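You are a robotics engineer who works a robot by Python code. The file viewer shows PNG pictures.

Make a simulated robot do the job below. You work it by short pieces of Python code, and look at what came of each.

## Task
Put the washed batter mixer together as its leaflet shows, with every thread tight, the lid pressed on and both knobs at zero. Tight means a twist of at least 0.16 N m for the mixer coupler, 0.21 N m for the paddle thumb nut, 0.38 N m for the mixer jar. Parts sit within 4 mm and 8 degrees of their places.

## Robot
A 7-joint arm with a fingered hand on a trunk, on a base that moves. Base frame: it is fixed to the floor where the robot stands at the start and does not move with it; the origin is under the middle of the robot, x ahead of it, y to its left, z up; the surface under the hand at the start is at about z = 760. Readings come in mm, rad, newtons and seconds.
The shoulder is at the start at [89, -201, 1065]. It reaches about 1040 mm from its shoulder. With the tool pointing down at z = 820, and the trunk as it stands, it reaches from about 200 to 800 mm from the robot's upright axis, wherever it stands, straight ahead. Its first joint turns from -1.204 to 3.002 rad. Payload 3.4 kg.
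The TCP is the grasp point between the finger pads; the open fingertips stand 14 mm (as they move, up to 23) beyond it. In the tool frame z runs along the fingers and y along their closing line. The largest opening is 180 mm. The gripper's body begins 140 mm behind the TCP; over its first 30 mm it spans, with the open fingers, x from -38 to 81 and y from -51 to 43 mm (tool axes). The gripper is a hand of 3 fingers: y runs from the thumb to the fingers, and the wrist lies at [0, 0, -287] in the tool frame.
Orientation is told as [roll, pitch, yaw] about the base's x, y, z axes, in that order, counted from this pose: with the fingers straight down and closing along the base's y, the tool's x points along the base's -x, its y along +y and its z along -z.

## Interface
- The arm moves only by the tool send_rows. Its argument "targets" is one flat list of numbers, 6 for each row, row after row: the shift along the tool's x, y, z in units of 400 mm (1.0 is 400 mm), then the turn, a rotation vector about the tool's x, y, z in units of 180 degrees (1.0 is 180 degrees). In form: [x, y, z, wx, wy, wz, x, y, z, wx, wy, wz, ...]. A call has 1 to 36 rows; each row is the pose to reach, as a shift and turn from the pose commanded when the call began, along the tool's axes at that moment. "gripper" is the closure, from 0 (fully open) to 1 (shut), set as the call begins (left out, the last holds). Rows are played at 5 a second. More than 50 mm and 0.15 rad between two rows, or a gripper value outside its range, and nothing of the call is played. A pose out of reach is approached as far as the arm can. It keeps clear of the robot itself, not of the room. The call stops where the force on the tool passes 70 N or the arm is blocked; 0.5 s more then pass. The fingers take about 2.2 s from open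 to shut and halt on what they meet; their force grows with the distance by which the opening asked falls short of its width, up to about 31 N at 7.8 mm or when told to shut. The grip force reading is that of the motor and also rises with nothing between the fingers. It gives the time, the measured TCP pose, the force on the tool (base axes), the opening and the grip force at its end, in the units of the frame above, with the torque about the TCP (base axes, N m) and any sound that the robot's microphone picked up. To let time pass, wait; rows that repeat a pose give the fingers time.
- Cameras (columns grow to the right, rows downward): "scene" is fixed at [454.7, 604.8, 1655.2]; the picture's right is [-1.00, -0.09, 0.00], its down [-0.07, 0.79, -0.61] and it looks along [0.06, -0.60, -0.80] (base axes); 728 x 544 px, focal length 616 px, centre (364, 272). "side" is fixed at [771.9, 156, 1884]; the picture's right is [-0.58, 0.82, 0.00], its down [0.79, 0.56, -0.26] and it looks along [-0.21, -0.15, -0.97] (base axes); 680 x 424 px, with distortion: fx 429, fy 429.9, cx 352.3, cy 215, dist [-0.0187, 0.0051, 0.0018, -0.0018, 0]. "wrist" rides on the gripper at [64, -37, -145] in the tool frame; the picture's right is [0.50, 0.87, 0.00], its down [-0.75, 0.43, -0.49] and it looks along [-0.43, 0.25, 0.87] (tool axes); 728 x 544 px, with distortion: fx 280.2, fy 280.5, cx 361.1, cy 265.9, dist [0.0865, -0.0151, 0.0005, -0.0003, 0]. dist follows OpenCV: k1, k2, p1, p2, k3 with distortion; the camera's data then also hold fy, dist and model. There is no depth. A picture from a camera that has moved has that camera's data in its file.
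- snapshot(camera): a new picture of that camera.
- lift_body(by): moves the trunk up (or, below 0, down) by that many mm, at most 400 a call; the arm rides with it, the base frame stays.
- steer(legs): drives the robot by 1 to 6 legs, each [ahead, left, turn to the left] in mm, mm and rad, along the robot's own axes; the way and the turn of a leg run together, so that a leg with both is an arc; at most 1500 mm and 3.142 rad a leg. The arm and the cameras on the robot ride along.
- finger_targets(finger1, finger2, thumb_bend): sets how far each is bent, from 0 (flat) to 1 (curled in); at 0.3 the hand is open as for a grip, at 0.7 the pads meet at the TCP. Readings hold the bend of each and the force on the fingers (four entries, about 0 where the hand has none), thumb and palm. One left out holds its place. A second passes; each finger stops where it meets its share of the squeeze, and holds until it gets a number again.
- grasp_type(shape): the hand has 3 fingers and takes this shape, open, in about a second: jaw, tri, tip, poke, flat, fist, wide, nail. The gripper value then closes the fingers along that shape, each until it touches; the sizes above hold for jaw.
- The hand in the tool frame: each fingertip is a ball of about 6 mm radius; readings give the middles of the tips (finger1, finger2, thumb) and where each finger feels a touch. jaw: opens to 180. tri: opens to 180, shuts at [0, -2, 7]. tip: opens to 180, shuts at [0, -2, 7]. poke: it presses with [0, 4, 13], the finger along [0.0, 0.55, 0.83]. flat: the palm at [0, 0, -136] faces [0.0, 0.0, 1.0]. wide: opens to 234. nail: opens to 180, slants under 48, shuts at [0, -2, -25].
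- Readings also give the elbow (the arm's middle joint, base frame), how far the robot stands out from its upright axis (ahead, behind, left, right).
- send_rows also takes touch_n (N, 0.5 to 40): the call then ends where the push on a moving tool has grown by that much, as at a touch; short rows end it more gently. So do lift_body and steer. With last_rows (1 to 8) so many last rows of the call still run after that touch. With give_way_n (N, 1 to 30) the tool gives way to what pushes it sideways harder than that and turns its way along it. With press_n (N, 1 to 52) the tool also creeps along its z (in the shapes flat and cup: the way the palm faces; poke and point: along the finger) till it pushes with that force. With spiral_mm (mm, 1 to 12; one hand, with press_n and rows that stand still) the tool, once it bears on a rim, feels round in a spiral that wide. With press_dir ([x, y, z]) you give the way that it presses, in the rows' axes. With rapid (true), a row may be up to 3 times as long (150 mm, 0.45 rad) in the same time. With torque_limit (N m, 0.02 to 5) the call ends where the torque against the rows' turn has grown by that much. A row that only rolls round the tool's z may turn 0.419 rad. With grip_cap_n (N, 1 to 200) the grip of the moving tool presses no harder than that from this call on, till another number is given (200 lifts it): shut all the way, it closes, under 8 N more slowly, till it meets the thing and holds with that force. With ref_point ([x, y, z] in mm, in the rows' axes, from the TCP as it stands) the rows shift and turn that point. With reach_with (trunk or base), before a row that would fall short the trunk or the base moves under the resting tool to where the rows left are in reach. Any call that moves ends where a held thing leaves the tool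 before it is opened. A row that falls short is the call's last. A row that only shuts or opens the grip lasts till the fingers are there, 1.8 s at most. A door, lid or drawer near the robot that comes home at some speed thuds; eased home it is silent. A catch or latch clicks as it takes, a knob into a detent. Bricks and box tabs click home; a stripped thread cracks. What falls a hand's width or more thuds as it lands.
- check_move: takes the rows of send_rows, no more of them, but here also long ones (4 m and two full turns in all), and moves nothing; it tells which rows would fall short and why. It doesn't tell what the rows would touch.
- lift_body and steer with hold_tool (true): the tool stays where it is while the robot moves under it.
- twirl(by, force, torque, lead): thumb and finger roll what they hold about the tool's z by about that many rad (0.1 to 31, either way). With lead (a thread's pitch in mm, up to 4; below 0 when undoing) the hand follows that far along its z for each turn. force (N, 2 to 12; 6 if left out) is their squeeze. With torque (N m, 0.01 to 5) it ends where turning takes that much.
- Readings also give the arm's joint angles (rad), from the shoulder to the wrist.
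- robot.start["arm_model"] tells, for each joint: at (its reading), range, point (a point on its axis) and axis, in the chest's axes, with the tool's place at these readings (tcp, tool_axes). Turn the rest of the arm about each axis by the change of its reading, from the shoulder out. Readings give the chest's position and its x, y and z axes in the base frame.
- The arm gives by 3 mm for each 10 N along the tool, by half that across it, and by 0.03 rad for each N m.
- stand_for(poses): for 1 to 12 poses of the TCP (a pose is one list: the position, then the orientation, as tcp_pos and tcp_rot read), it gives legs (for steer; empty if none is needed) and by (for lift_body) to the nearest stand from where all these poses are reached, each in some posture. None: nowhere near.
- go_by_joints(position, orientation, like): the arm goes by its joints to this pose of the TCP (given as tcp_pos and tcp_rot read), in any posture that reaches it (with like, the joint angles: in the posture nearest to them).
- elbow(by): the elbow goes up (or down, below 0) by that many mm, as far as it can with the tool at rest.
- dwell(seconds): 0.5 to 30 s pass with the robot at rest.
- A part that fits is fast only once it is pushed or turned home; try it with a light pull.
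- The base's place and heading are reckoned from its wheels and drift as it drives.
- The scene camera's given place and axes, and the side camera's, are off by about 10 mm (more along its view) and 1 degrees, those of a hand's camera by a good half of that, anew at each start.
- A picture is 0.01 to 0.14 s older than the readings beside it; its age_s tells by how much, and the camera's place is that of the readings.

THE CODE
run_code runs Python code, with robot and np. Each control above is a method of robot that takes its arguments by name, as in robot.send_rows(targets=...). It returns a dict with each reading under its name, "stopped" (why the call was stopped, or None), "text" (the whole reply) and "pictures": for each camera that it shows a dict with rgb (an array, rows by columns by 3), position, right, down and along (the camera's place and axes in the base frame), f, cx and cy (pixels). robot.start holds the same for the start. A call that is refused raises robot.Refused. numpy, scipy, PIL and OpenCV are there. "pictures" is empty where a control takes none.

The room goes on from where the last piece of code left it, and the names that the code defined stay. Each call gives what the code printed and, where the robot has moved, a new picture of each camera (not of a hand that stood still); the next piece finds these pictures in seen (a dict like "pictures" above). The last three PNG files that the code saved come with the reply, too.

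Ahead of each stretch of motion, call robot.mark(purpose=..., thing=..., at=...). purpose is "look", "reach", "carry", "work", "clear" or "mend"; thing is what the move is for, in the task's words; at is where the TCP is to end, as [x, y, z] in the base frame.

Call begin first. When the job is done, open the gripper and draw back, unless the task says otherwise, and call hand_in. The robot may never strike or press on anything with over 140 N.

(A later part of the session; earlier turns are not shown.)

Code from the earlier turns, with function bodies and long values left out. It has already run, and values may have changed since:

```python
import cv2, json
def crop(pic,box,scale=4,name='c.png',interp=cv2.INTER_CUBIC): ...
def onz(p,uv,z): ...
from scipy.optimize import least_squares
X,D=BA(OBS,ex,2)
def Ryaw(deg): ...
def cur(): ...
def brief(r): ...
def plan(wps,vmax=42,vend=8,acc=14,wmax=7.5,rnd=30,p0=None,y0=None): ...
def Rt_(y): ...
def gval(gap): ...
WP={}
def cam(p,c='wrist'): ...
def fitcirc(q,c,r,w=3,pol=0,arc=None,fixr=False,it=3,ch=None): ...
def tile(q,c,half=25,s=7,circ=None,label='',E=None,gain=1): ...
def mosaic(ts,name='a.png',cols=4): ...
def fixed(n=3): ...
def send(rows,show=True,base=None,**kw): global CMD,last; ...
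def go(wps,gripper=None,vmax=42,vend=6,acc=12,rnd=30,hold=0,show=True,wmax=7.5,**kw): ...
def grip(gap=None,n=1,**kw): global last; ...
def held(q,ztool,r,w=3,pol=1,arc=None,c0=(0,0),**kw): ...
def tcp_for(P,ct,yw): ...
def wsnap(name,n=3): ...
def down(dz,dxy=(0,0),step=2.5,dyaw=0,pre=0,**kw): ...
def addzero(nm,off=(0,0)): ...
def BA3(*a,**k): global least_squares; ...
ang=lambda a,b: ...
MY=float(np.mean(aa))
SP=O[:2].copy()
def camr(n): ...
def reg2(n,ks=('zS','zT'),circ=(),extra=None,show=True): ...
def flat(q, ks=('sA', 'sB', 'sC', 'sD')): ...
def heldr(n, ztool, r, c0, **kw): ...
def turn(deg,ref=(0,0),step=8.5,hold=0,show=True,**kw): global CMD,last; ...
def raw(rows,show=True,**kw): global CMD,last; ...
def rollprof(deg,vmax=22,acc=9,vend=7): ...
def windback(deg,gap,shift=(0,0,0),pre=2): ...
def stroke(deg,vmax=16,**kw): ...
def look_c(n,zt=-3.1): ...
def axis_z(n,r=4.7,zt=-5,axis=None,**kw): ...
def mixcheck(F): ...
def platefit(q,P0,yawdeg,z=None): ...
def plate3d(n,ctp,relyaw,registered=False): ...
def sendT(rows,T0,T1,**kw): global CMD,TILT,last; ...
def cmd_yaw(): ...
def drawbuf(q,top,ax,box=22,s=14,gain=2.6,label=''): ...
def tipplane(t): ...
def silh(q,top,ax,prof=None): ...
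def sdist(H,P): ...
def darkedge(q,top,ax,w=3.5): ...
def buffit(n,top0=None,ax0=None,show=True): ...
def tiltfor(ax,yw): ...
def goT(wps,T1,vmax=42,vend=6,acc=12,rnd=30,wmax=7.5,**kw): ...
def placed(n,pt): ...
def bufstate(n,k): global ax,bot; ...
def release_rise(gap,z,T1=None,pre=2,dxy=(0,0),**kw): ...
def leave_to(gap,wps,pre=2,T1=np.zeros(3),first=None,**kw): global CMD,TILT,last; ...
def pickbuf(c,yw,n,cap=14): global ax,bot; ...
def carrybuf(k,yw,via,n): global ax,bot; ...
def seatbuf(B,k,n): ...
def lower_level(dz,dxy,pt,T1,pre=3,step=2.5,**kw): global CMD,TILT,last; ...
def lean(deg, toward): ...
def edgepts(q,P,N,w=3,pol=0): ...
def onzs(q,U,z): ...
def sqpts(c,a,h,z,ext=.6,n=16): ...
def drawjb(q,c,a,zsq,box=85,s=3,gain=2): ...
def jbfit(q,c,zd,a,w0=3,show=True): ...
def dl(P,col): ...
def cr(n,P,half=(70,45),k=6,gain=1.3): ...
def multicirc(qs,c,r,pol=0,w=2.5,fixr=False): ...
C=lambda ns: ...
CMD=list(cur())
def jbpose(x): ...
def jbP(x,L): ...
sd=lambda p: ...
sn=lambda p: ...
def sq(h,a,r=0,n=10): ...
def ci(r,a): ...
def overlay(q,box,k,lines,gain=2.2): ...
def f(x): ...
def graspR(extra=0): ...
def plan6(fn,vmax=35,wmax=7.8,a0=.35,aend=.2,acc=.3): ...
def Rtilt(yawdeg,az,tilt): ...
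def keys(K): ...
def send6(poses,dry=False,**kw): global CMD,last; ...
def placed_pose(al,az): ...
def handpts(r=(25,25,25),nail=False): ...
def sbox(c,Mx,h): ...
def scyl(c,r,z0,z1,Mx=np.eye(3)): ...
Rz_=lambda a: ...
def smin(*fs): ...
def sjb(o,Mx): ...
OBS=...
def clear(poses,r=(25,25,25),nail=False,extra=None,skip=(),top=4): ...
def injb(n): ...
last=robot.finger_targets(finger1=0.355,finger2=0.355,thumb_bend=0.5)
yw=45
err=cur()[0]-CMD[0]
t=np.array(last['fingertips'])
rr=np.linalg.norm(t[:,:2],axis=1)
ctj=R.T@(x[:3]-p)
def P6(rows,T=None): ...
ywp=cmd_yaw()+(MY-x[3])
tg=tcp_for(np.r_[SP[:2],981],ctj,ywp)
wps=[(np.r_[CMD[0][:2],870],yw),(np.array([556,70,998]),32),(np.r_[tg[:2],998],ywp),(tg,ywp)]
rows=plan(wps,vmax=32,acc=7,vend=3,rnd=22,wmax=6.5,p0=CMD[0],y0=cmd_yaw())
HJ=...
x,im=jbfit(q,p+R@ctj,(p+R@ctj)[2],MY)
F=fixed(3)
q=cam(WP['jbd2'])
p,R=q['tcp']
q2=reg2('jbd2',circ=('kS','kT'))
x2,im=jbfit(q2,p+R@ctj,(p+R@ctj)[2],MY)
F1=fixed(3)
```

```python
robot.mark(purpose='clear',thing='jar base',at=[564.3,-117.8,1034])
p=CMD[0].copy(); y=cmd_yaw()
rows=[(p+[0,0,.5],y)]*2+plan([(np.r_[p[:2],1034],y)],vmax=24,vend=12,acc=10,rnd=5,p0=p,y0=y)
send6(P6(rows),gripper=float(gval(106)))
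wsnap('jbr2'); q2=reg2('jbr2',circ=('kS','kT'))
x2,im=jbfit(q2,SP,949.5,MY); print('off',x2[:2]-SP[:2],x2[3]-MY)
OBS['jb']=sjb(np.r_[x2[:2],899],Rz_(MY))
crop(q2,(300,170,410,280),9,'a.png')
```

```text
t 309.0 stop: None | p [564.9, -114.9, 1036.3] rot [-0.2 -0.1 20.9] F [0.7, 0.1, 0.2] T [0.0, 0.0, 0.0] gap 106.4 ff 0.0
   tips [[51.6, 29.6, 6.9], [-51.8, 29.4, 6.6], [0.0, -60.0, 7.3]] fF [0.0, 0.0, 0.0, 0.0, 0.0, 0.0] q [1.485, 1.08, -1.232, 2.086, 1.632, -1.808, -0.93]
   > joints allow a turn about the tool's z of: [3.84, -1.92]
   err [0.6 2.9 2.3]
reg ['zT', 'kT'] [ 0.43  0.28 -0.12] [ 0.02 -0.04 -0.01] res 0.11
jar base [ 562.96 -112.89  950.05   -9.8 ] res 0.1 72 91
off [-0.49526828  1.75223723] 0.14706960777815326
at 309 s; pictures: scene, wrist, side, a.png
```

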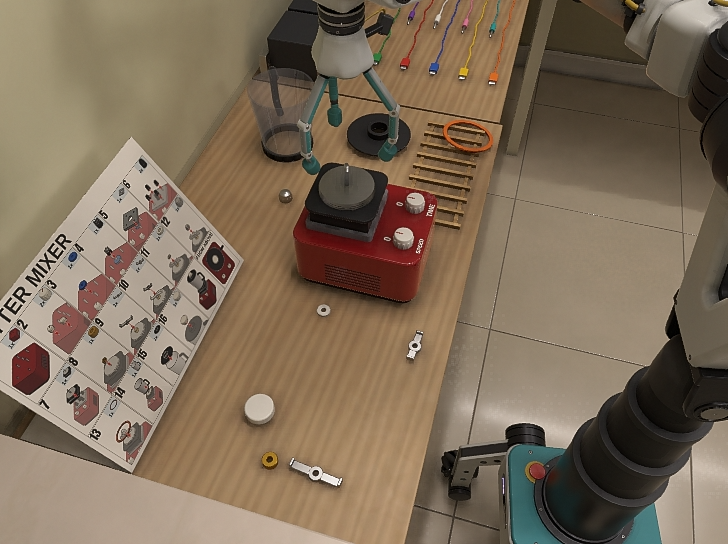

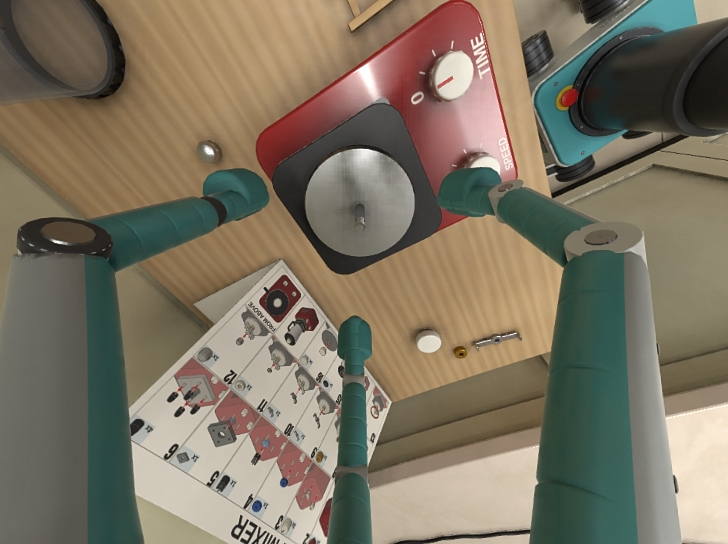

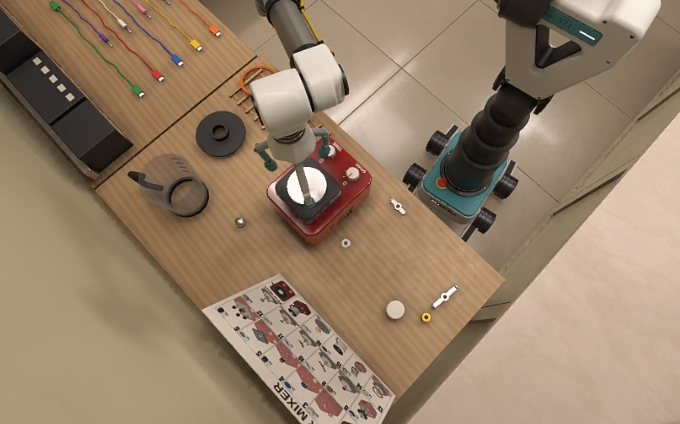

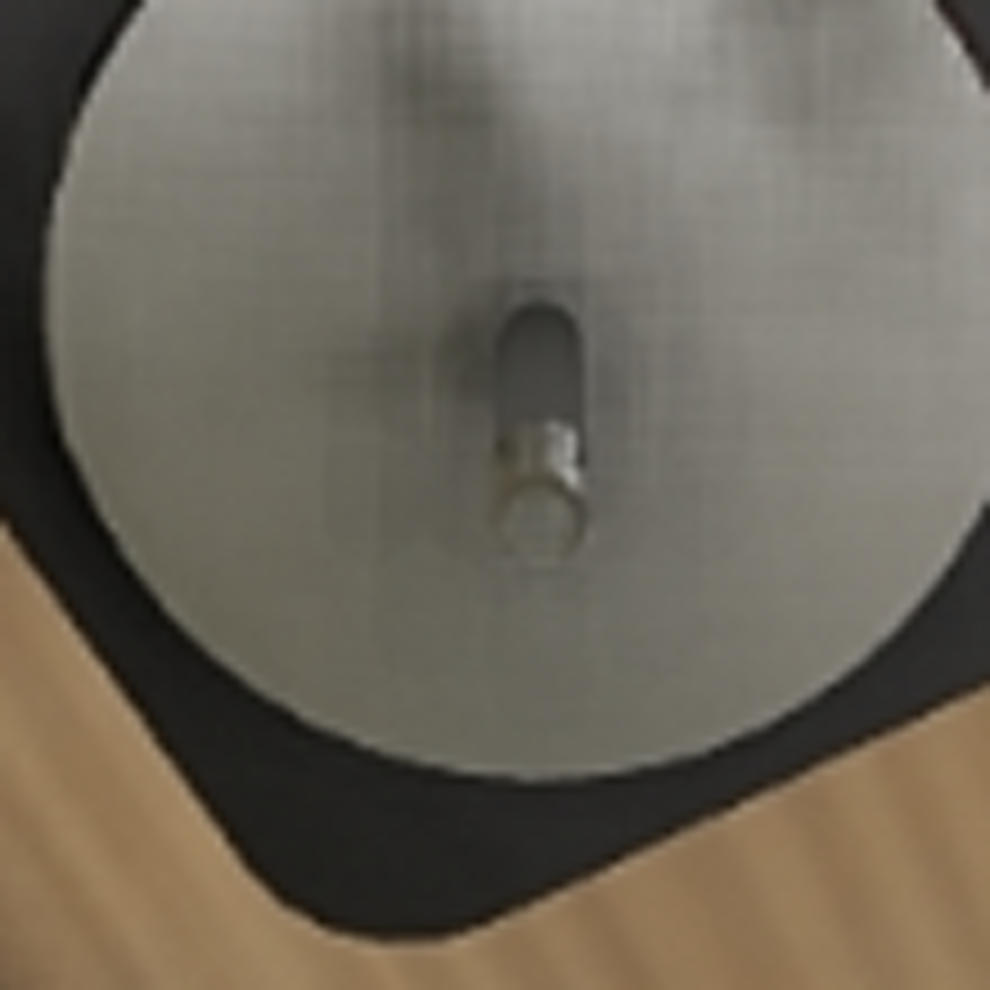

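```python
JC=np.array([563.0,-113.0]); ZD=949.6
uu=np.array([300,170])+(np.array([540,520])+.5)/9-.5; o_=q2['position']; d=onz(q2,uu,900)-o_; t=((x2[:2]-o_[:2])@d[:2])/(d[:2]@d[:2]); print('shaft top',o_+t*d)
X['spc']=np.array([631.4,292.4,770.2])
robot.mark(purpose='reach',thing='spacer',at=[631.4,292.4,774.8])
yw=-38
wps=[(np.array([582,0,1034]),5),(np.r_[X['spc'][:2]-[0,10],870],yw),(np.r_[X['spc'][:2],830],yw),(np.r_[X['spc'][:2],797],yw)]
rows=plan(wps,vmax=42,acc=12,vend=4,rnd=45,wmax=6.5,p0=CMD[0],y0=cmd_yaw())
clear(P6(rows)[:8],(59,59,59)); clear(P6(rows),(26,26,26))
send6(P6(rows),gripper=float(gval(40)))
q=cam(wsnap('sph2'))
c,r,E,e=fitcirc(q,X['spc'],4.9,w=2.5,pol=-1); print(c,r,e,len(E))
```

```text
shaft top [ 562.96311635 -112.88543721  993.62710877]
clearance [('jb', (28.7, 2, 40)), ('mixer', (89.1, 4, 40)), ('cap', (166.2, 7, 20)), ('table', (182.9, 7, 0))]
clearance [('spc', (16.2, 15, 0)), ('pl', (18.8, 15, 40)), ('table', (22.7, 15, 0)), ('jb', (24.3, 1, 40))]
t 312.9 stop: None | p [631.5, 294.2, 794.8] rot [ -0.2  -0.1 -37.6] F [-0.1, 0.3, -0.1] T [0.02, 0.0, 0.01] gap 39.8 ff 0.0
   tips [[23.3, 12.4, 6.9], [-22.2, 13.2, 6.0], [0.9, -25.9, 7.1]] fF [0.1, 0.0, 0.0, 0.0, 0.1, 0.0] q [1.248, 0.08, -1.553, 1.388, 1.223, -1.501, 0.408]
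   > joints allow a turn about the tool's z of: [3.142, -3.316]
   err [ 0.1  1.8 -2.2]
[630.10425479 291.82803251 770.2       ] 5.063765632744537 0.10269444885181045 72
at 313 s; pictures: scene, wrist, side
```

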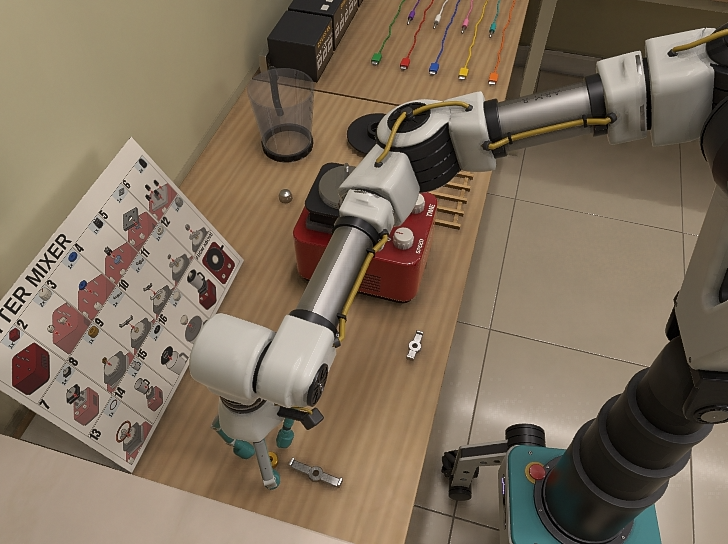

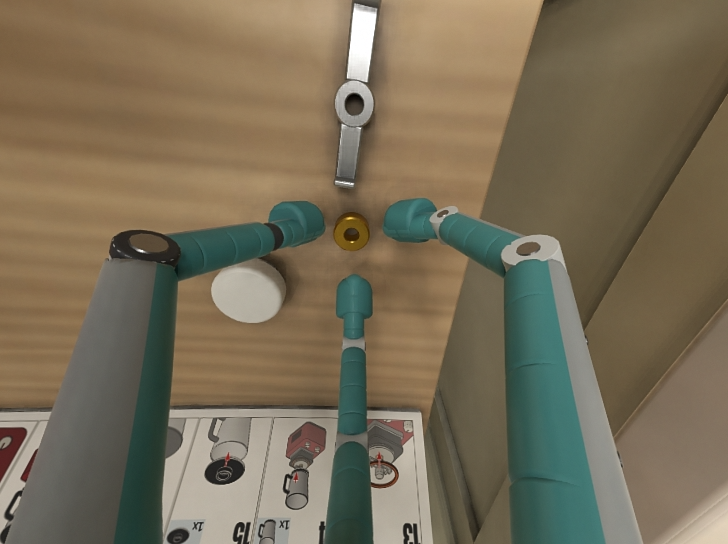

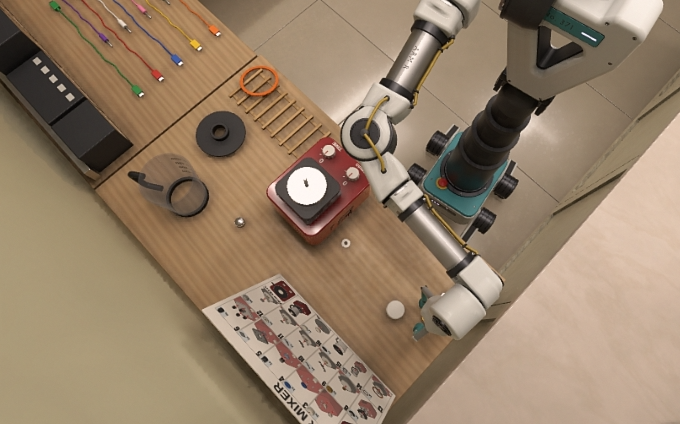

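```python
p,R=q['tcp']; dxy=(c-p)[:2]*0.8-(Ryaw(yw)@[0,0.5,0])[:2]
r=down(p[2]-774.5+3,dxy=dxy,step=3.5,pre=3,touch_n=2.5,gripper=float(gval(34)))
grip(None,n=5,grip_cap_n=9)
q=cam(wsnap('spg')); p,R=q['tcp']
c,r,E,e=fitcirc(q,c,4.9,w=2.5,pol=-1); cts=R.T@(c-p); print(c,r,e,len(E),cts)
mosaic([tile(q,c,25,10,[(c,r)],'spc',E,gain=1.5)],'a.png')
```

```text
t 315.2 stop: stopped in row 7: the force on the tool changed by as much as was asked; the commanded pose now lies on the row's line, as far along as the tool got | p [630.5, 292.8, 774.7] rot [ -0.2  -0.1 -37.8] F [-0.5, 0.4, 1.2] T [-0.01, 0.02, 0.0] gap 34.2 ff 0.0
   tips [[20.5, 11.2, 7.2], [-20.0, 11.0, 7.0], [-0.5, -23.1, 7.6]] fF [0.4, 0.4, 0.0, 0.0, 0.0, 0.0] q [1.218, 0.077, -1.567, 1.363, 1.197, -1.473, 0.396]
   > touch: [[19.3, 11.8, 14.4], -, -]
   > joints allow a turn about the tool's z of: [3.142, -3.316]
   > stopped in row 7: the force on the tool changed by as much as was asked; the commanded pose now lies on the row's line, as far along as the tool got
   err [-0.2  2.   2. ]
t 317.2 stop: None | p [631.4, 292.2, 774.1] rot [ -0.2  -0.1 -37.6] F [0.5, 0.7, -0.5] T [-0.04, -0.02, 0.01] gap 21.7 ff 8.0
   tips [[15.1, 9.3, 6.8], [-14.7, 7.9, 7.0], [-0.5, -13.9, 6.1]] fF [6.8, 6.3, 0.0, 0.0, 6.8, 0.0] q [1.218, 0.075, -1.567, 1.36, 1.197, -1.473, 0.394]
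   > mean force: [0.05, 0.03, 0.19]
   > touch: [[11.5, 7.3, 6.4], [-10.1, 5.8, 6.4], [-0.6, -9.6, 6.6]]
   > joints allow a turn about the tool's z of: [3.142, -3.316]
[632.52330863 293.19308965 770.2       ] 5.061291207399214 0.1695288449584158 72 [0.23163114 2.08197485 4.47526413]
at 317 s; pictures: scene, wrist, side, a.png
```

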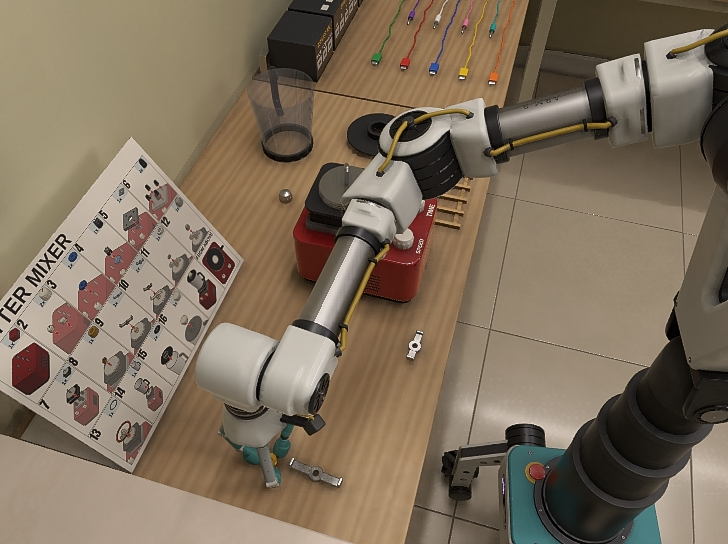

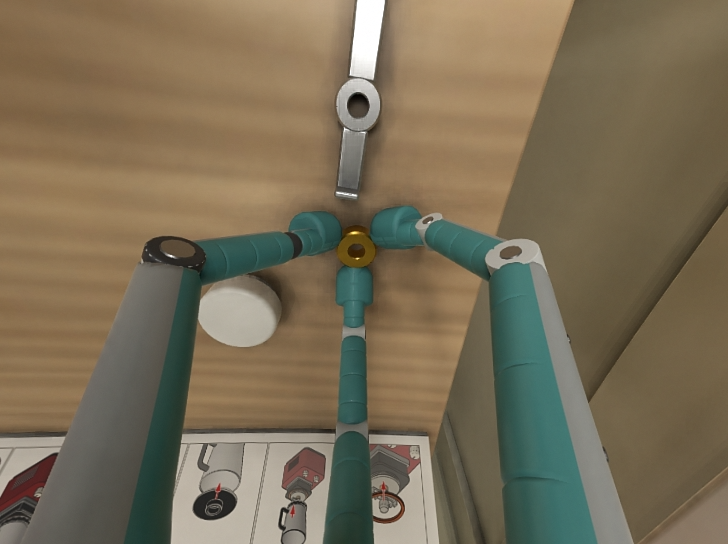

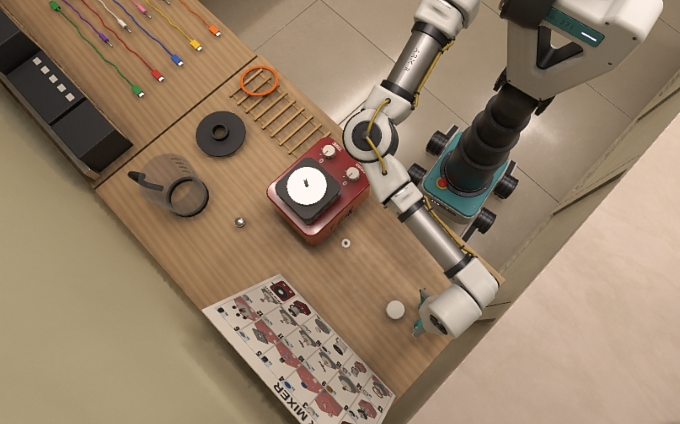

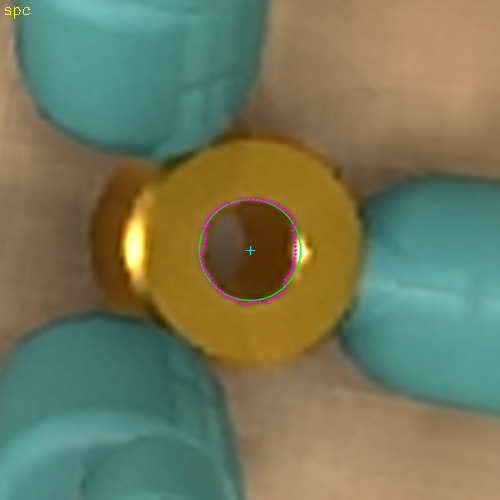

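```python
ywp=-25; tg=tcp_for(np.r_[JC,1013],cts,ywp)
robot.mark(purpose='carry',thing='spacer',at=[float(tg[0]),float(tg[1]),965])
wps=[(np.r_[CMD[0][:2],830],yw),(np.array([585,30,1036]),-28),(np.r_[tg[:2],1036],ywp),(tg,ywp)]
rows=plan(wps,vmax=40,acc=8,vend=3,rnd=28,wmax=6.5,p0=CMD[0],y0=cmd_yaw())
clear(P6(rows)[2:-1],(16,16,16),extra=np.array([[0,2,14,1],[0,8,14,1],[0,-4,14,1]]),skip=('spc',))
send6(P6(rows))
def overshaft(n,ct,r=5.0,pol=-1,w=2.5):
    wsnap(n); q=cam(WP[n]); p,R=q['tcp']
    c,rr,E,e,ct2=held(q,ct[2],r,w=w,pol=pol,c0=ct[:2])
    # the disc in the same picture
    cd,rd,Ed,ed=fitcirc(q,np.r_[JC,ZD],45.6,w=3.5,pol=1)
    o_=q['position']; cd2=o_+(cd-o_)*45.6/rd
    print('held',np.round(ct2,2),'r',round(rr,2),'e',round(e,2),len(E),'| disc',np.round(cd2,2),'e',round(ed,2),len(Ed),'| off',np.round(c[:2]-cd2[:2],2),'top over disc',round(c[2]-cd2[2],1))
    return c-cd2,ct2,[tile(q,c,20,12,[(c,rr)],'held',E,gain=1.5),tile(q,cd,60,4,[(cd,rd)],'disc',Ed,gain=1.5)]
off,cts,ts=overshaft('sps',cts); mosaic(ts,'a.png')
```

```text
clearance [('jb', (3.9, 15, 65)), ('pl', (33.2, 0, 0)), ('table', (45.5, 0, 65)), ('cap', (49.7, 0, 20))]
t 321.6 stop: None | p [559.0, -117.6, 1014.0] rot [ -0.2  -0.1 -25.4] F [0.0, 0.0, -0.6] T [0.0, 0.02, 0.0] gap 20.4 ff 9.2
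   tips [[15.1, 9.3, 6.8], [-12.3, 7.9, 5.7], [0.5, -13.9, 6.3]] fF [8.8, 8.2, 0.0, 0.0, 7.3, 0.0] q [1.47, 1.103, -1.29, 2.112, 1.599, -1.749, -0.122]
   > touch: [[11.0, 7.9, 6.8], [-9.3, 7.4, 6.9], [-0.3, -10.2, 6.6]]
   > joints allow a turn about the tool's z of: [3.142, -2.793]
   err [-3.3 -2.6  1. ]
held [0.16 2.55 4.47] r 4.97 e 0.11 72 | disc [ 563.4  -113.81  949.96] e 0.09 48 | off [-3.61 -1.19] top over disc 59.2
at 322 s; pictures: scene, wrist, side, a.png
```

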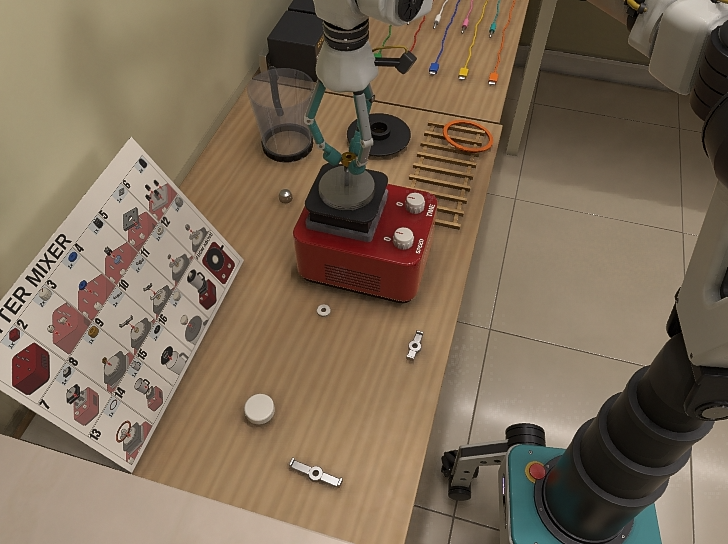

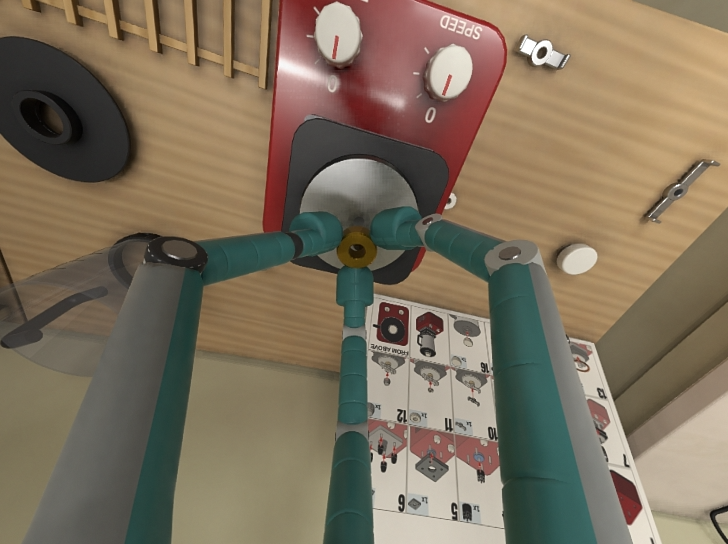

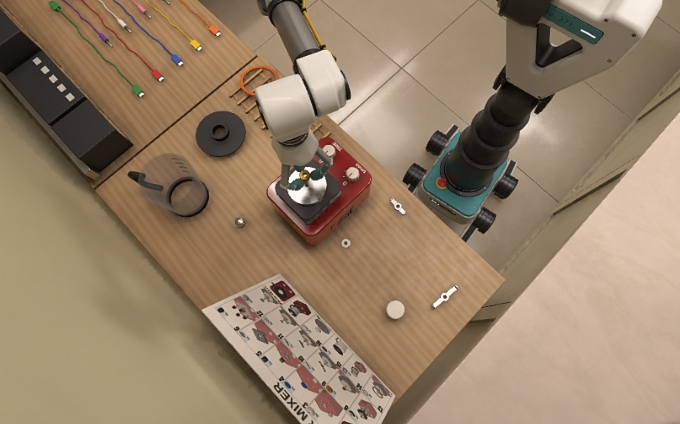

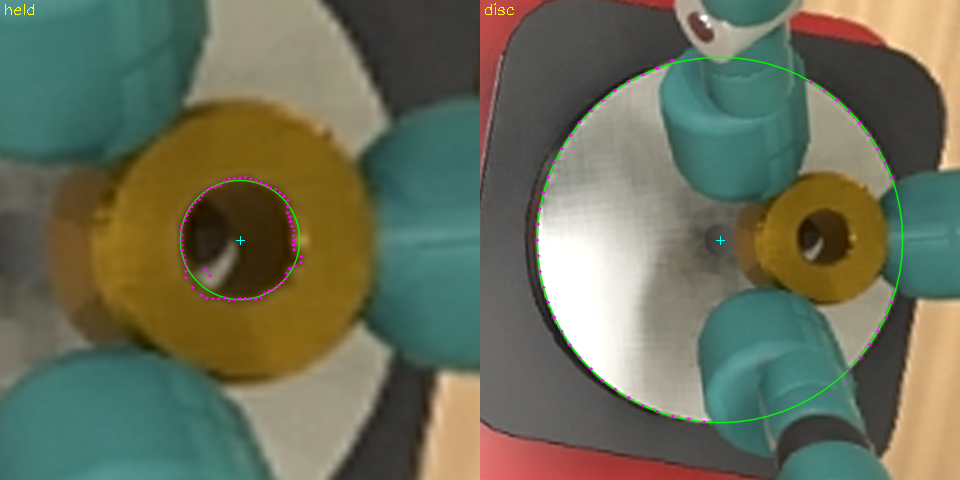

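```python
down(2.2,dxy=-off[:2],step=1.1,pre=2)
off,cts,ts=overshaft('sps2',cts); mosaic(ts,'a.png')
```

```text
t 322.4 stop: None | p [562.4, -114.4, 1009.5] rot [ -0.2  -0.1 -25.4] F [0.0, -1.1, -0.7] T [0.0, 0.01, -0.01] gap 20.4 ff 8.6
   tips [[15.1, 9.3, 6.8], [-12.3, 7.9, 5.7], [0.5, -13.9, 6.3]] fF [8.6, 8.2, 0.1, 0.1, 7.2, 0.1] q [1.466, 1.091, -1.293, 2.101, 1.592, -1.745, -0.122]
   > touch: [[11.3, 8.1, 7.4], [-9.3, 6.2, 6.7], [-0.7, -9.7, 6.6]]
   > joints allow a turn about the tool's z of: [3.142, -2.793]
   err [-3.5 -0.6 -1.3]
held [0.28 2.5  4.47] r 5.04 e 0.2 70 | disc [ 563.   -113.51  948.53] e 0.09 48 | off [-0.14  1.02] top over disc 56.8
at 322 s; pictures: scene, wrist, side, a.png
```

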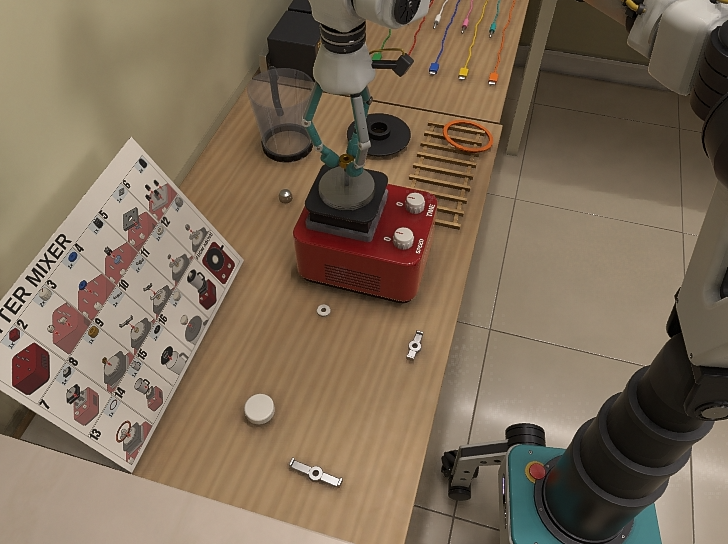

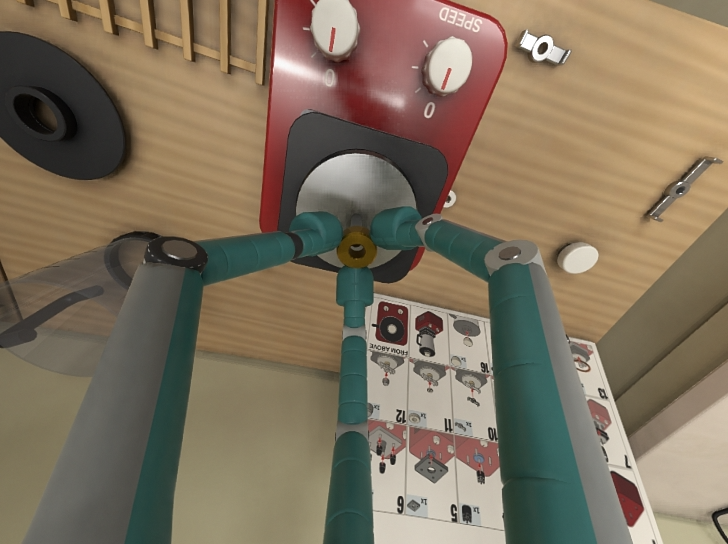

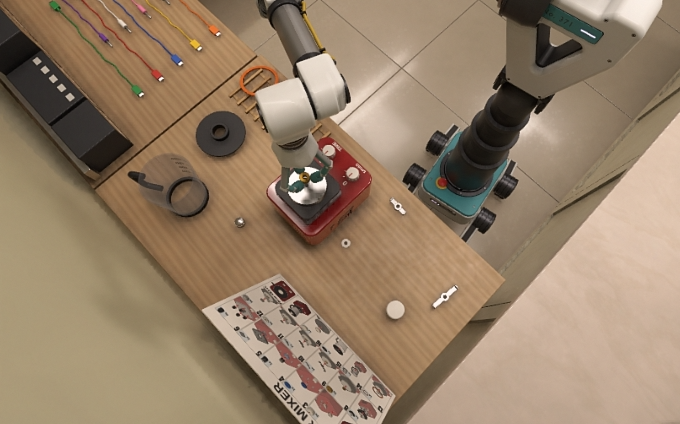

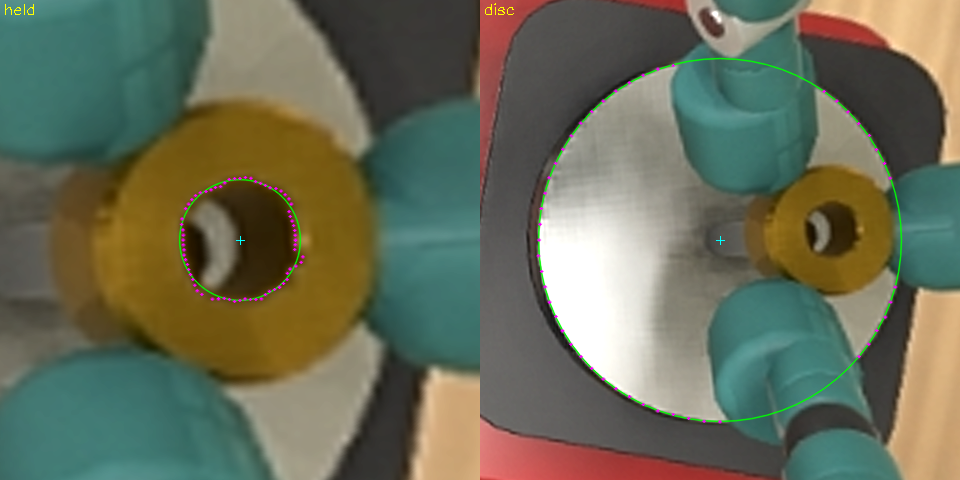

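```python
def slide(dz,dxy,touch=4,slow=3,**kw):
    p0=CMD[0].copy(); y=cmd_yaw(); zs=[.6,2.2,4.5][:slow]; z=zs[-1]
    while z<dz: z=min(dz,z+4.5); zs.append(z)
    return send([(p0+[dxy[0],dxy[1],-z_],y) for z_ in zs],touch_n=touch,**kw)
r=slide(49,(0.1,-0.7))
off,cts,ts=overshaft('spd',cts); mosaic(ts,'a.png')
```

```text
t 325.8 stop: stopped in row 13: the force on the tool changed by as much as was asked; the commanded pose now lies on the row's line, as far along as the tool got | p [564.5, -115.8, 964.9] rot [ -0.2  -0.1 -25.4] F [-0.3, -0.3, 1.5] T [0.0, -0.01, 0.0] gap 20.4 ff 8.9
   tips [[15.1, 9.3, 6.8], [-12.8, 8.8, 6.9], [0.5, -13.9, 6.3]] fF [9.0, 8.3, 0.0, 0.0, 7.3, 0.0] q [1.386, 1.096, -1.326, 2.101, 1.506, -1.672, -0.134]
   > touch: [[10.3, 8.0, 6.3], [-10.4, 7.0, 7.1], [-0.4, -10.2, 6.9]]
   > joints allow a turn about the tool's z of: [3.142, -2.793]
   > stopped in row 13: the force on the tool changed by as much as was asked; the commanded pose now lies on the row's line, as far along as the tool got
   err [-1.5 -1.3  3.1]
held [-0.53  2.62  4.47] r 5.48 e 0.11 59 | disc [ 563.21 -113.52  949.29] e 0.09 57 | off [1.72 0.34] top over disc 10.9
at 326 s; pictures: scene, wrist, side, a.png
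```

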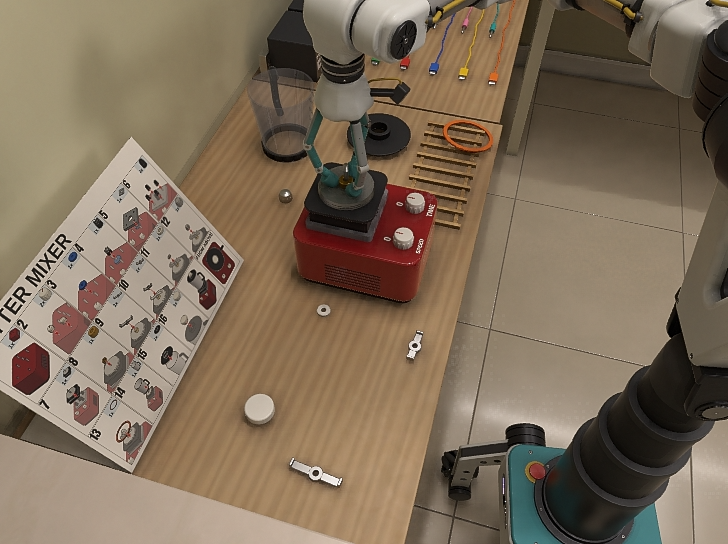

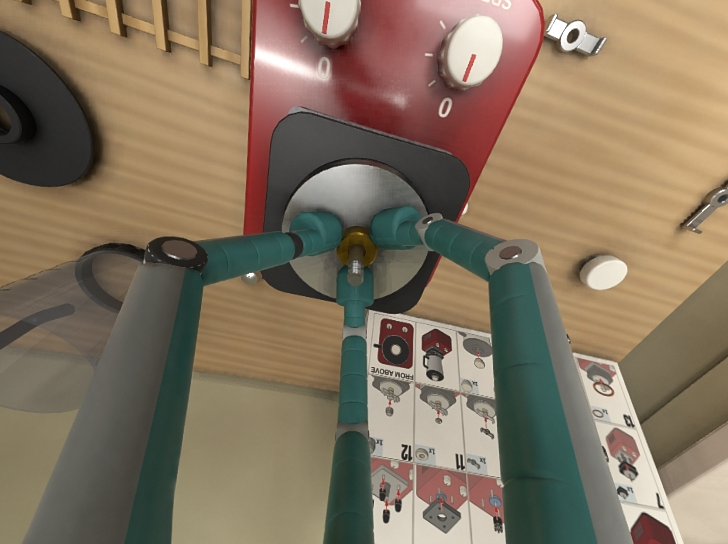

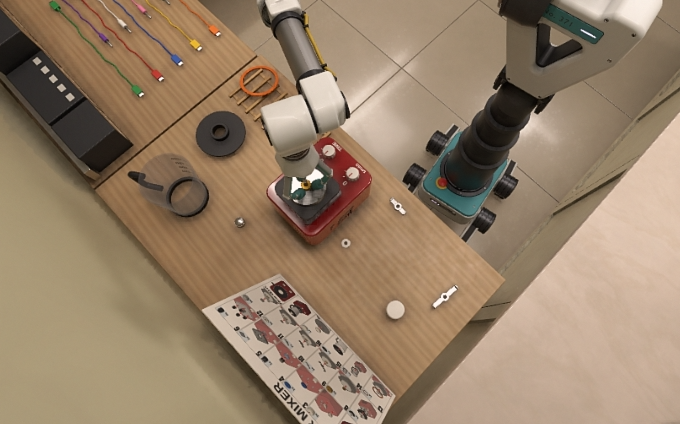

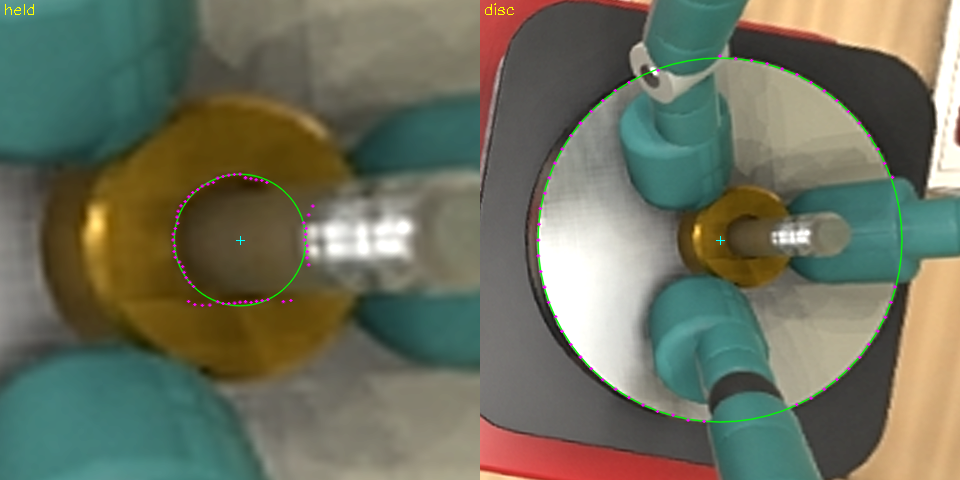

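```python
robot.mark(purpose='clear',thing='spacer',at=[564.5,-115.8,1032])
p=CMD[0].copy(); y=cmd_yaw()
rows=[(p+[0,0,.7],y)]*2+plan([(np.r_[p[:2],1032],y)],vmax=24,vend=12,acc=10,rnd=5,p0=p,y0=y)
send6(P6(rows),gripper=float(gval(42)),grip_cap_n=200)
assert cur()[0][2]>1026
del OBS['spc']
q=cam(WP['sph2']); q1=cam(WP['spg']); q0=cam(WP['sph'])
for q_ in (q0,q,q1):
    print(np.round(fitcirc(q_,np.r_[X['pl'][:2],767.7],4.8,w=2.5,pol=-1)[0],1))
ts=[tile(q_,np.r_[X['pl'][:2],767.5],50,6,gain=1.3) for q_ in (q0,q)]
mosaic(ts,'a.png')
```

```text
t 327.7 stop: None | p [565.4, -115.2, 1031.7] rot [  0.5   0.1 -25.4] F [0.3, -0.3, 0.1] T [-0.02, 0.02, -0.02] gap 43.2 ff 0.1
   tips [[23.9, 13.6, 6.9], [-23.8, 14.2, 6.7], [0.3, -26.8, 7.4]] fF [0.1, 0.0, 0.0, 0.0, 0.0, 0.0] q [1.48, 1.084, -1.246, 2.084, 1.628, -1.785, -0.126]
   > joints allow a turn about the tool's z of: [3.142, -2.793]
   err [ 0.9  0.6 -0.3]
[560.5 304.1 767.7]
[559.1 303.7 767.7]
[560.6 303.9 767.7]
at 328 s; pictures: scene, wrist, side, a.png
```

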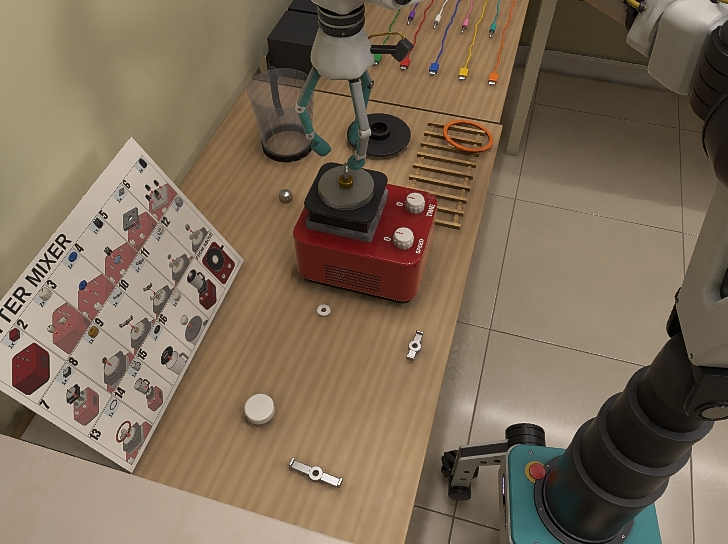

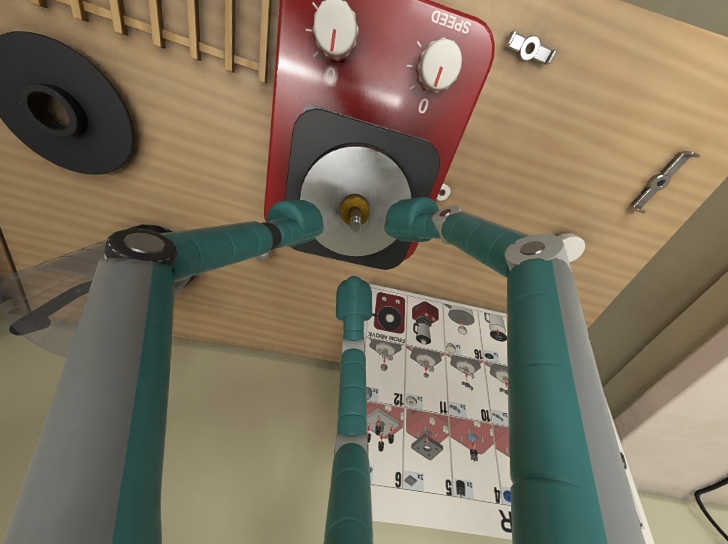

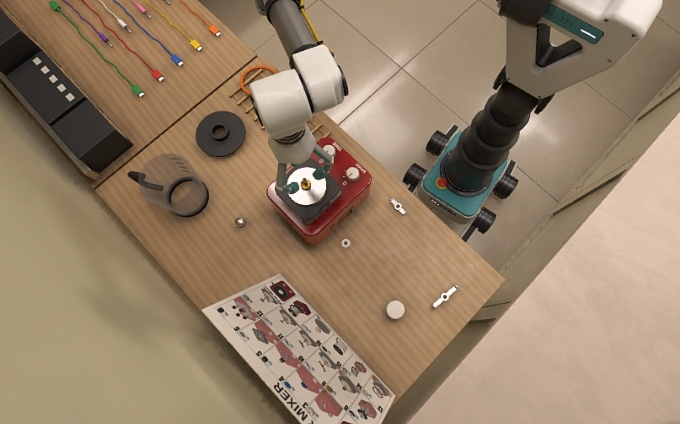

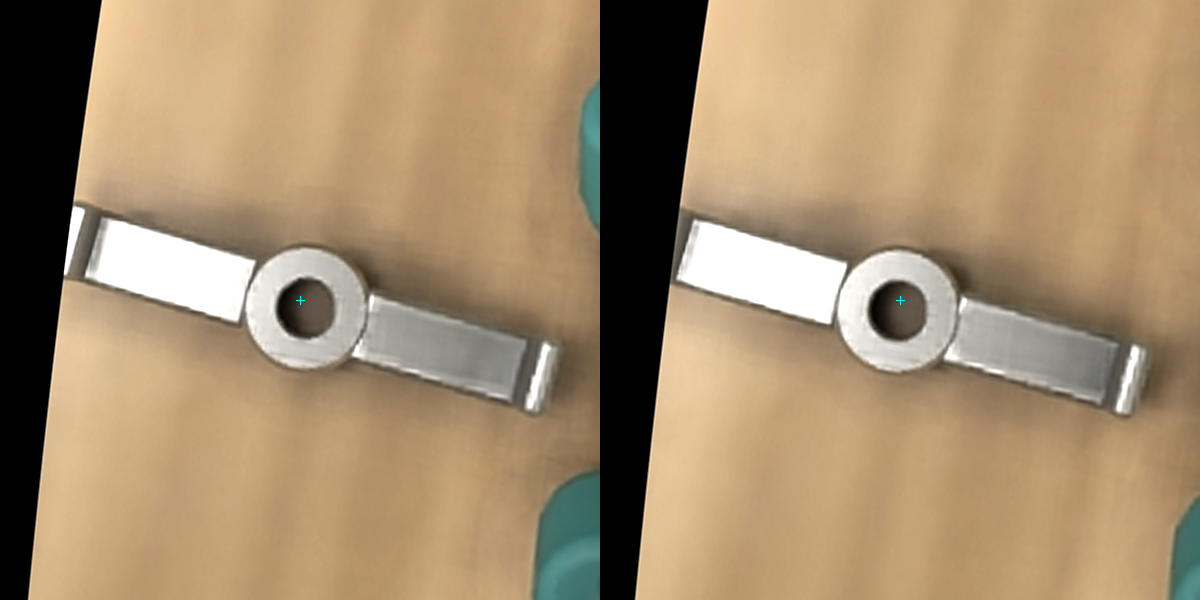

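```python
X['pl']=np.array([560.0,304.0,767.7]); yw=-16
tg=tcp_for(np.r_[X['pl'][:2],762],np.array([0,-5.0]),yw)
robot.mark(purpose='reach',thing='long paddle',at=[float(tg[0]),float(tg[1]),742])
last=robot.grasp_type(shape='nail'); brief(last)
wps=[(np.array([566,-20,1028]),-23),(np.r_[tg[:2]-[0,10],840],yw),(np.r_[tg[:2],800],yw),(tg,yw)]
rows=plan(wps,vmax=42,acc=12,vend=4,rnd=45,wmax=6.5,p0=CMD[0],y0=cmd_yaw())
clear(P6(rows)[:8],(90,90,90)); clear(P6(rows),(29,29,29),nail=True)
send6(P6(rows),gripper=float(gval(45)))
q=cam(wsnap('plh'))
def padfit(q,c,a,L=36,show=True,r=4.85):
    c,rr,E,e=fitcirc(q,c,r,w=2.5,pol=-1)
    P=[];N=[];K=[]
    for it in range(2):
        d=np.array([np.cos(np.radians(a)),np.sin(np.radians(a)),0]); n_=np.array([-d[1],d[0],0]); ss=np.r_[np.arange(-L,-13,1.),np.arange(13,L,1.)]
        A=[];B=[]
        for sg in (1,-1):
            P=c-[0,0,.5]+np.outer(ss,d)+sg*5.5*n_; U,ok=edgepts(q,P,np.tile(sg*n_,(len(ss),1)),2.5 if it==0 else 1.5)
            W=onzs(q,U,c[2]-.5)-c; A+=[(w_@d,1,sg) for w_ in W]; B+=list(W@n_)
        A=np.array(A);B=np.array(B); s=least_squares(lambda x:A@x-B,[0,0,5.5],loss='cauchy',f_scale=.25); a+=np.degrees(s.x[0])
    if show: print('paddle',np.round(c,2),'r',round(rr,2),'e',round(e,2),'axis',round(a,1),np.round(s.x[1:],2))
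    im=tile(q,c,50,7,[(c,rr)],'',E,gain=1.3); d=np.array([np.cos(np.radians(a)),-np.sin(np.radians(a))])*45*7
    cv2.line(im,tuple(np.round(350+d).astype(int).tolist()),tuple(np.round(350-d).astype(int).tolist()),(255,0,0),1,cv2.LINE_AA)
    return c,a,im
c,a,im=padfit(q,X['pl'],-16); mosaic([im],'a.png')
```

```text
t 328.6 stop: None | p [565.3, -115.2, 1031.6] rot [  0.3   0.1 -25.4] F [0.0, 0.4, 0.3] T [0.0, 0.01, 0.03] gap 179.2 ff 0.1
   tips [[83.1, 47.5, 7.8], [-82.9, 47.6, 8.2], [-0.1, -96.4, 6.5]] fF [0.0, 0.0, 0.1, 0.1, 0.1, 0.0] q [1.48, 1.084, -1.246, 2.084, 1.628, -1.787, -0.127]
clearance [('jb', (29.2, 3, 40)), ('mixer', (56.3, 5, 40)), ('cap', (154.1, 7, 20)), ('table', (168.1, 7, 0))]
clearance [('pl', (5.3, 16, 20)), ('table', (19.7, 16, 0)), ('jb', (51.5, 1, 40)), ('counter', (59.8, 16, 64))]
t 332.4 stop: None | p [560.5, 309.1, 763.8] rot [  0.3  -0.1 -15.6] F [0.1, -0.2, 0.6] T [0.02, -0.01, -0.01] gap 46.0 ff 0.0
   tips [[25.0, 15.1, -23.4], [-25.2, 15.4, -25.0], [-0.6, -29.2, -24.6]] fF [0.0, 0.0, 0.1, 0.1, 0.1, 0.0] q [1.196, 0.113, -1.641, 1.58, 1.162, -1.464, 0.206]
   > joints allow a turn about the tool's z of: [3.491, -3.316]
   err [-0.9  0.3  1.8]
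paddle [559.78 304.2  767.7 ] r 4.88 e 0.1 axis -16.3 [0.33 5.93]
at 332 s; pictures: scene, wrist, side, a.png
```

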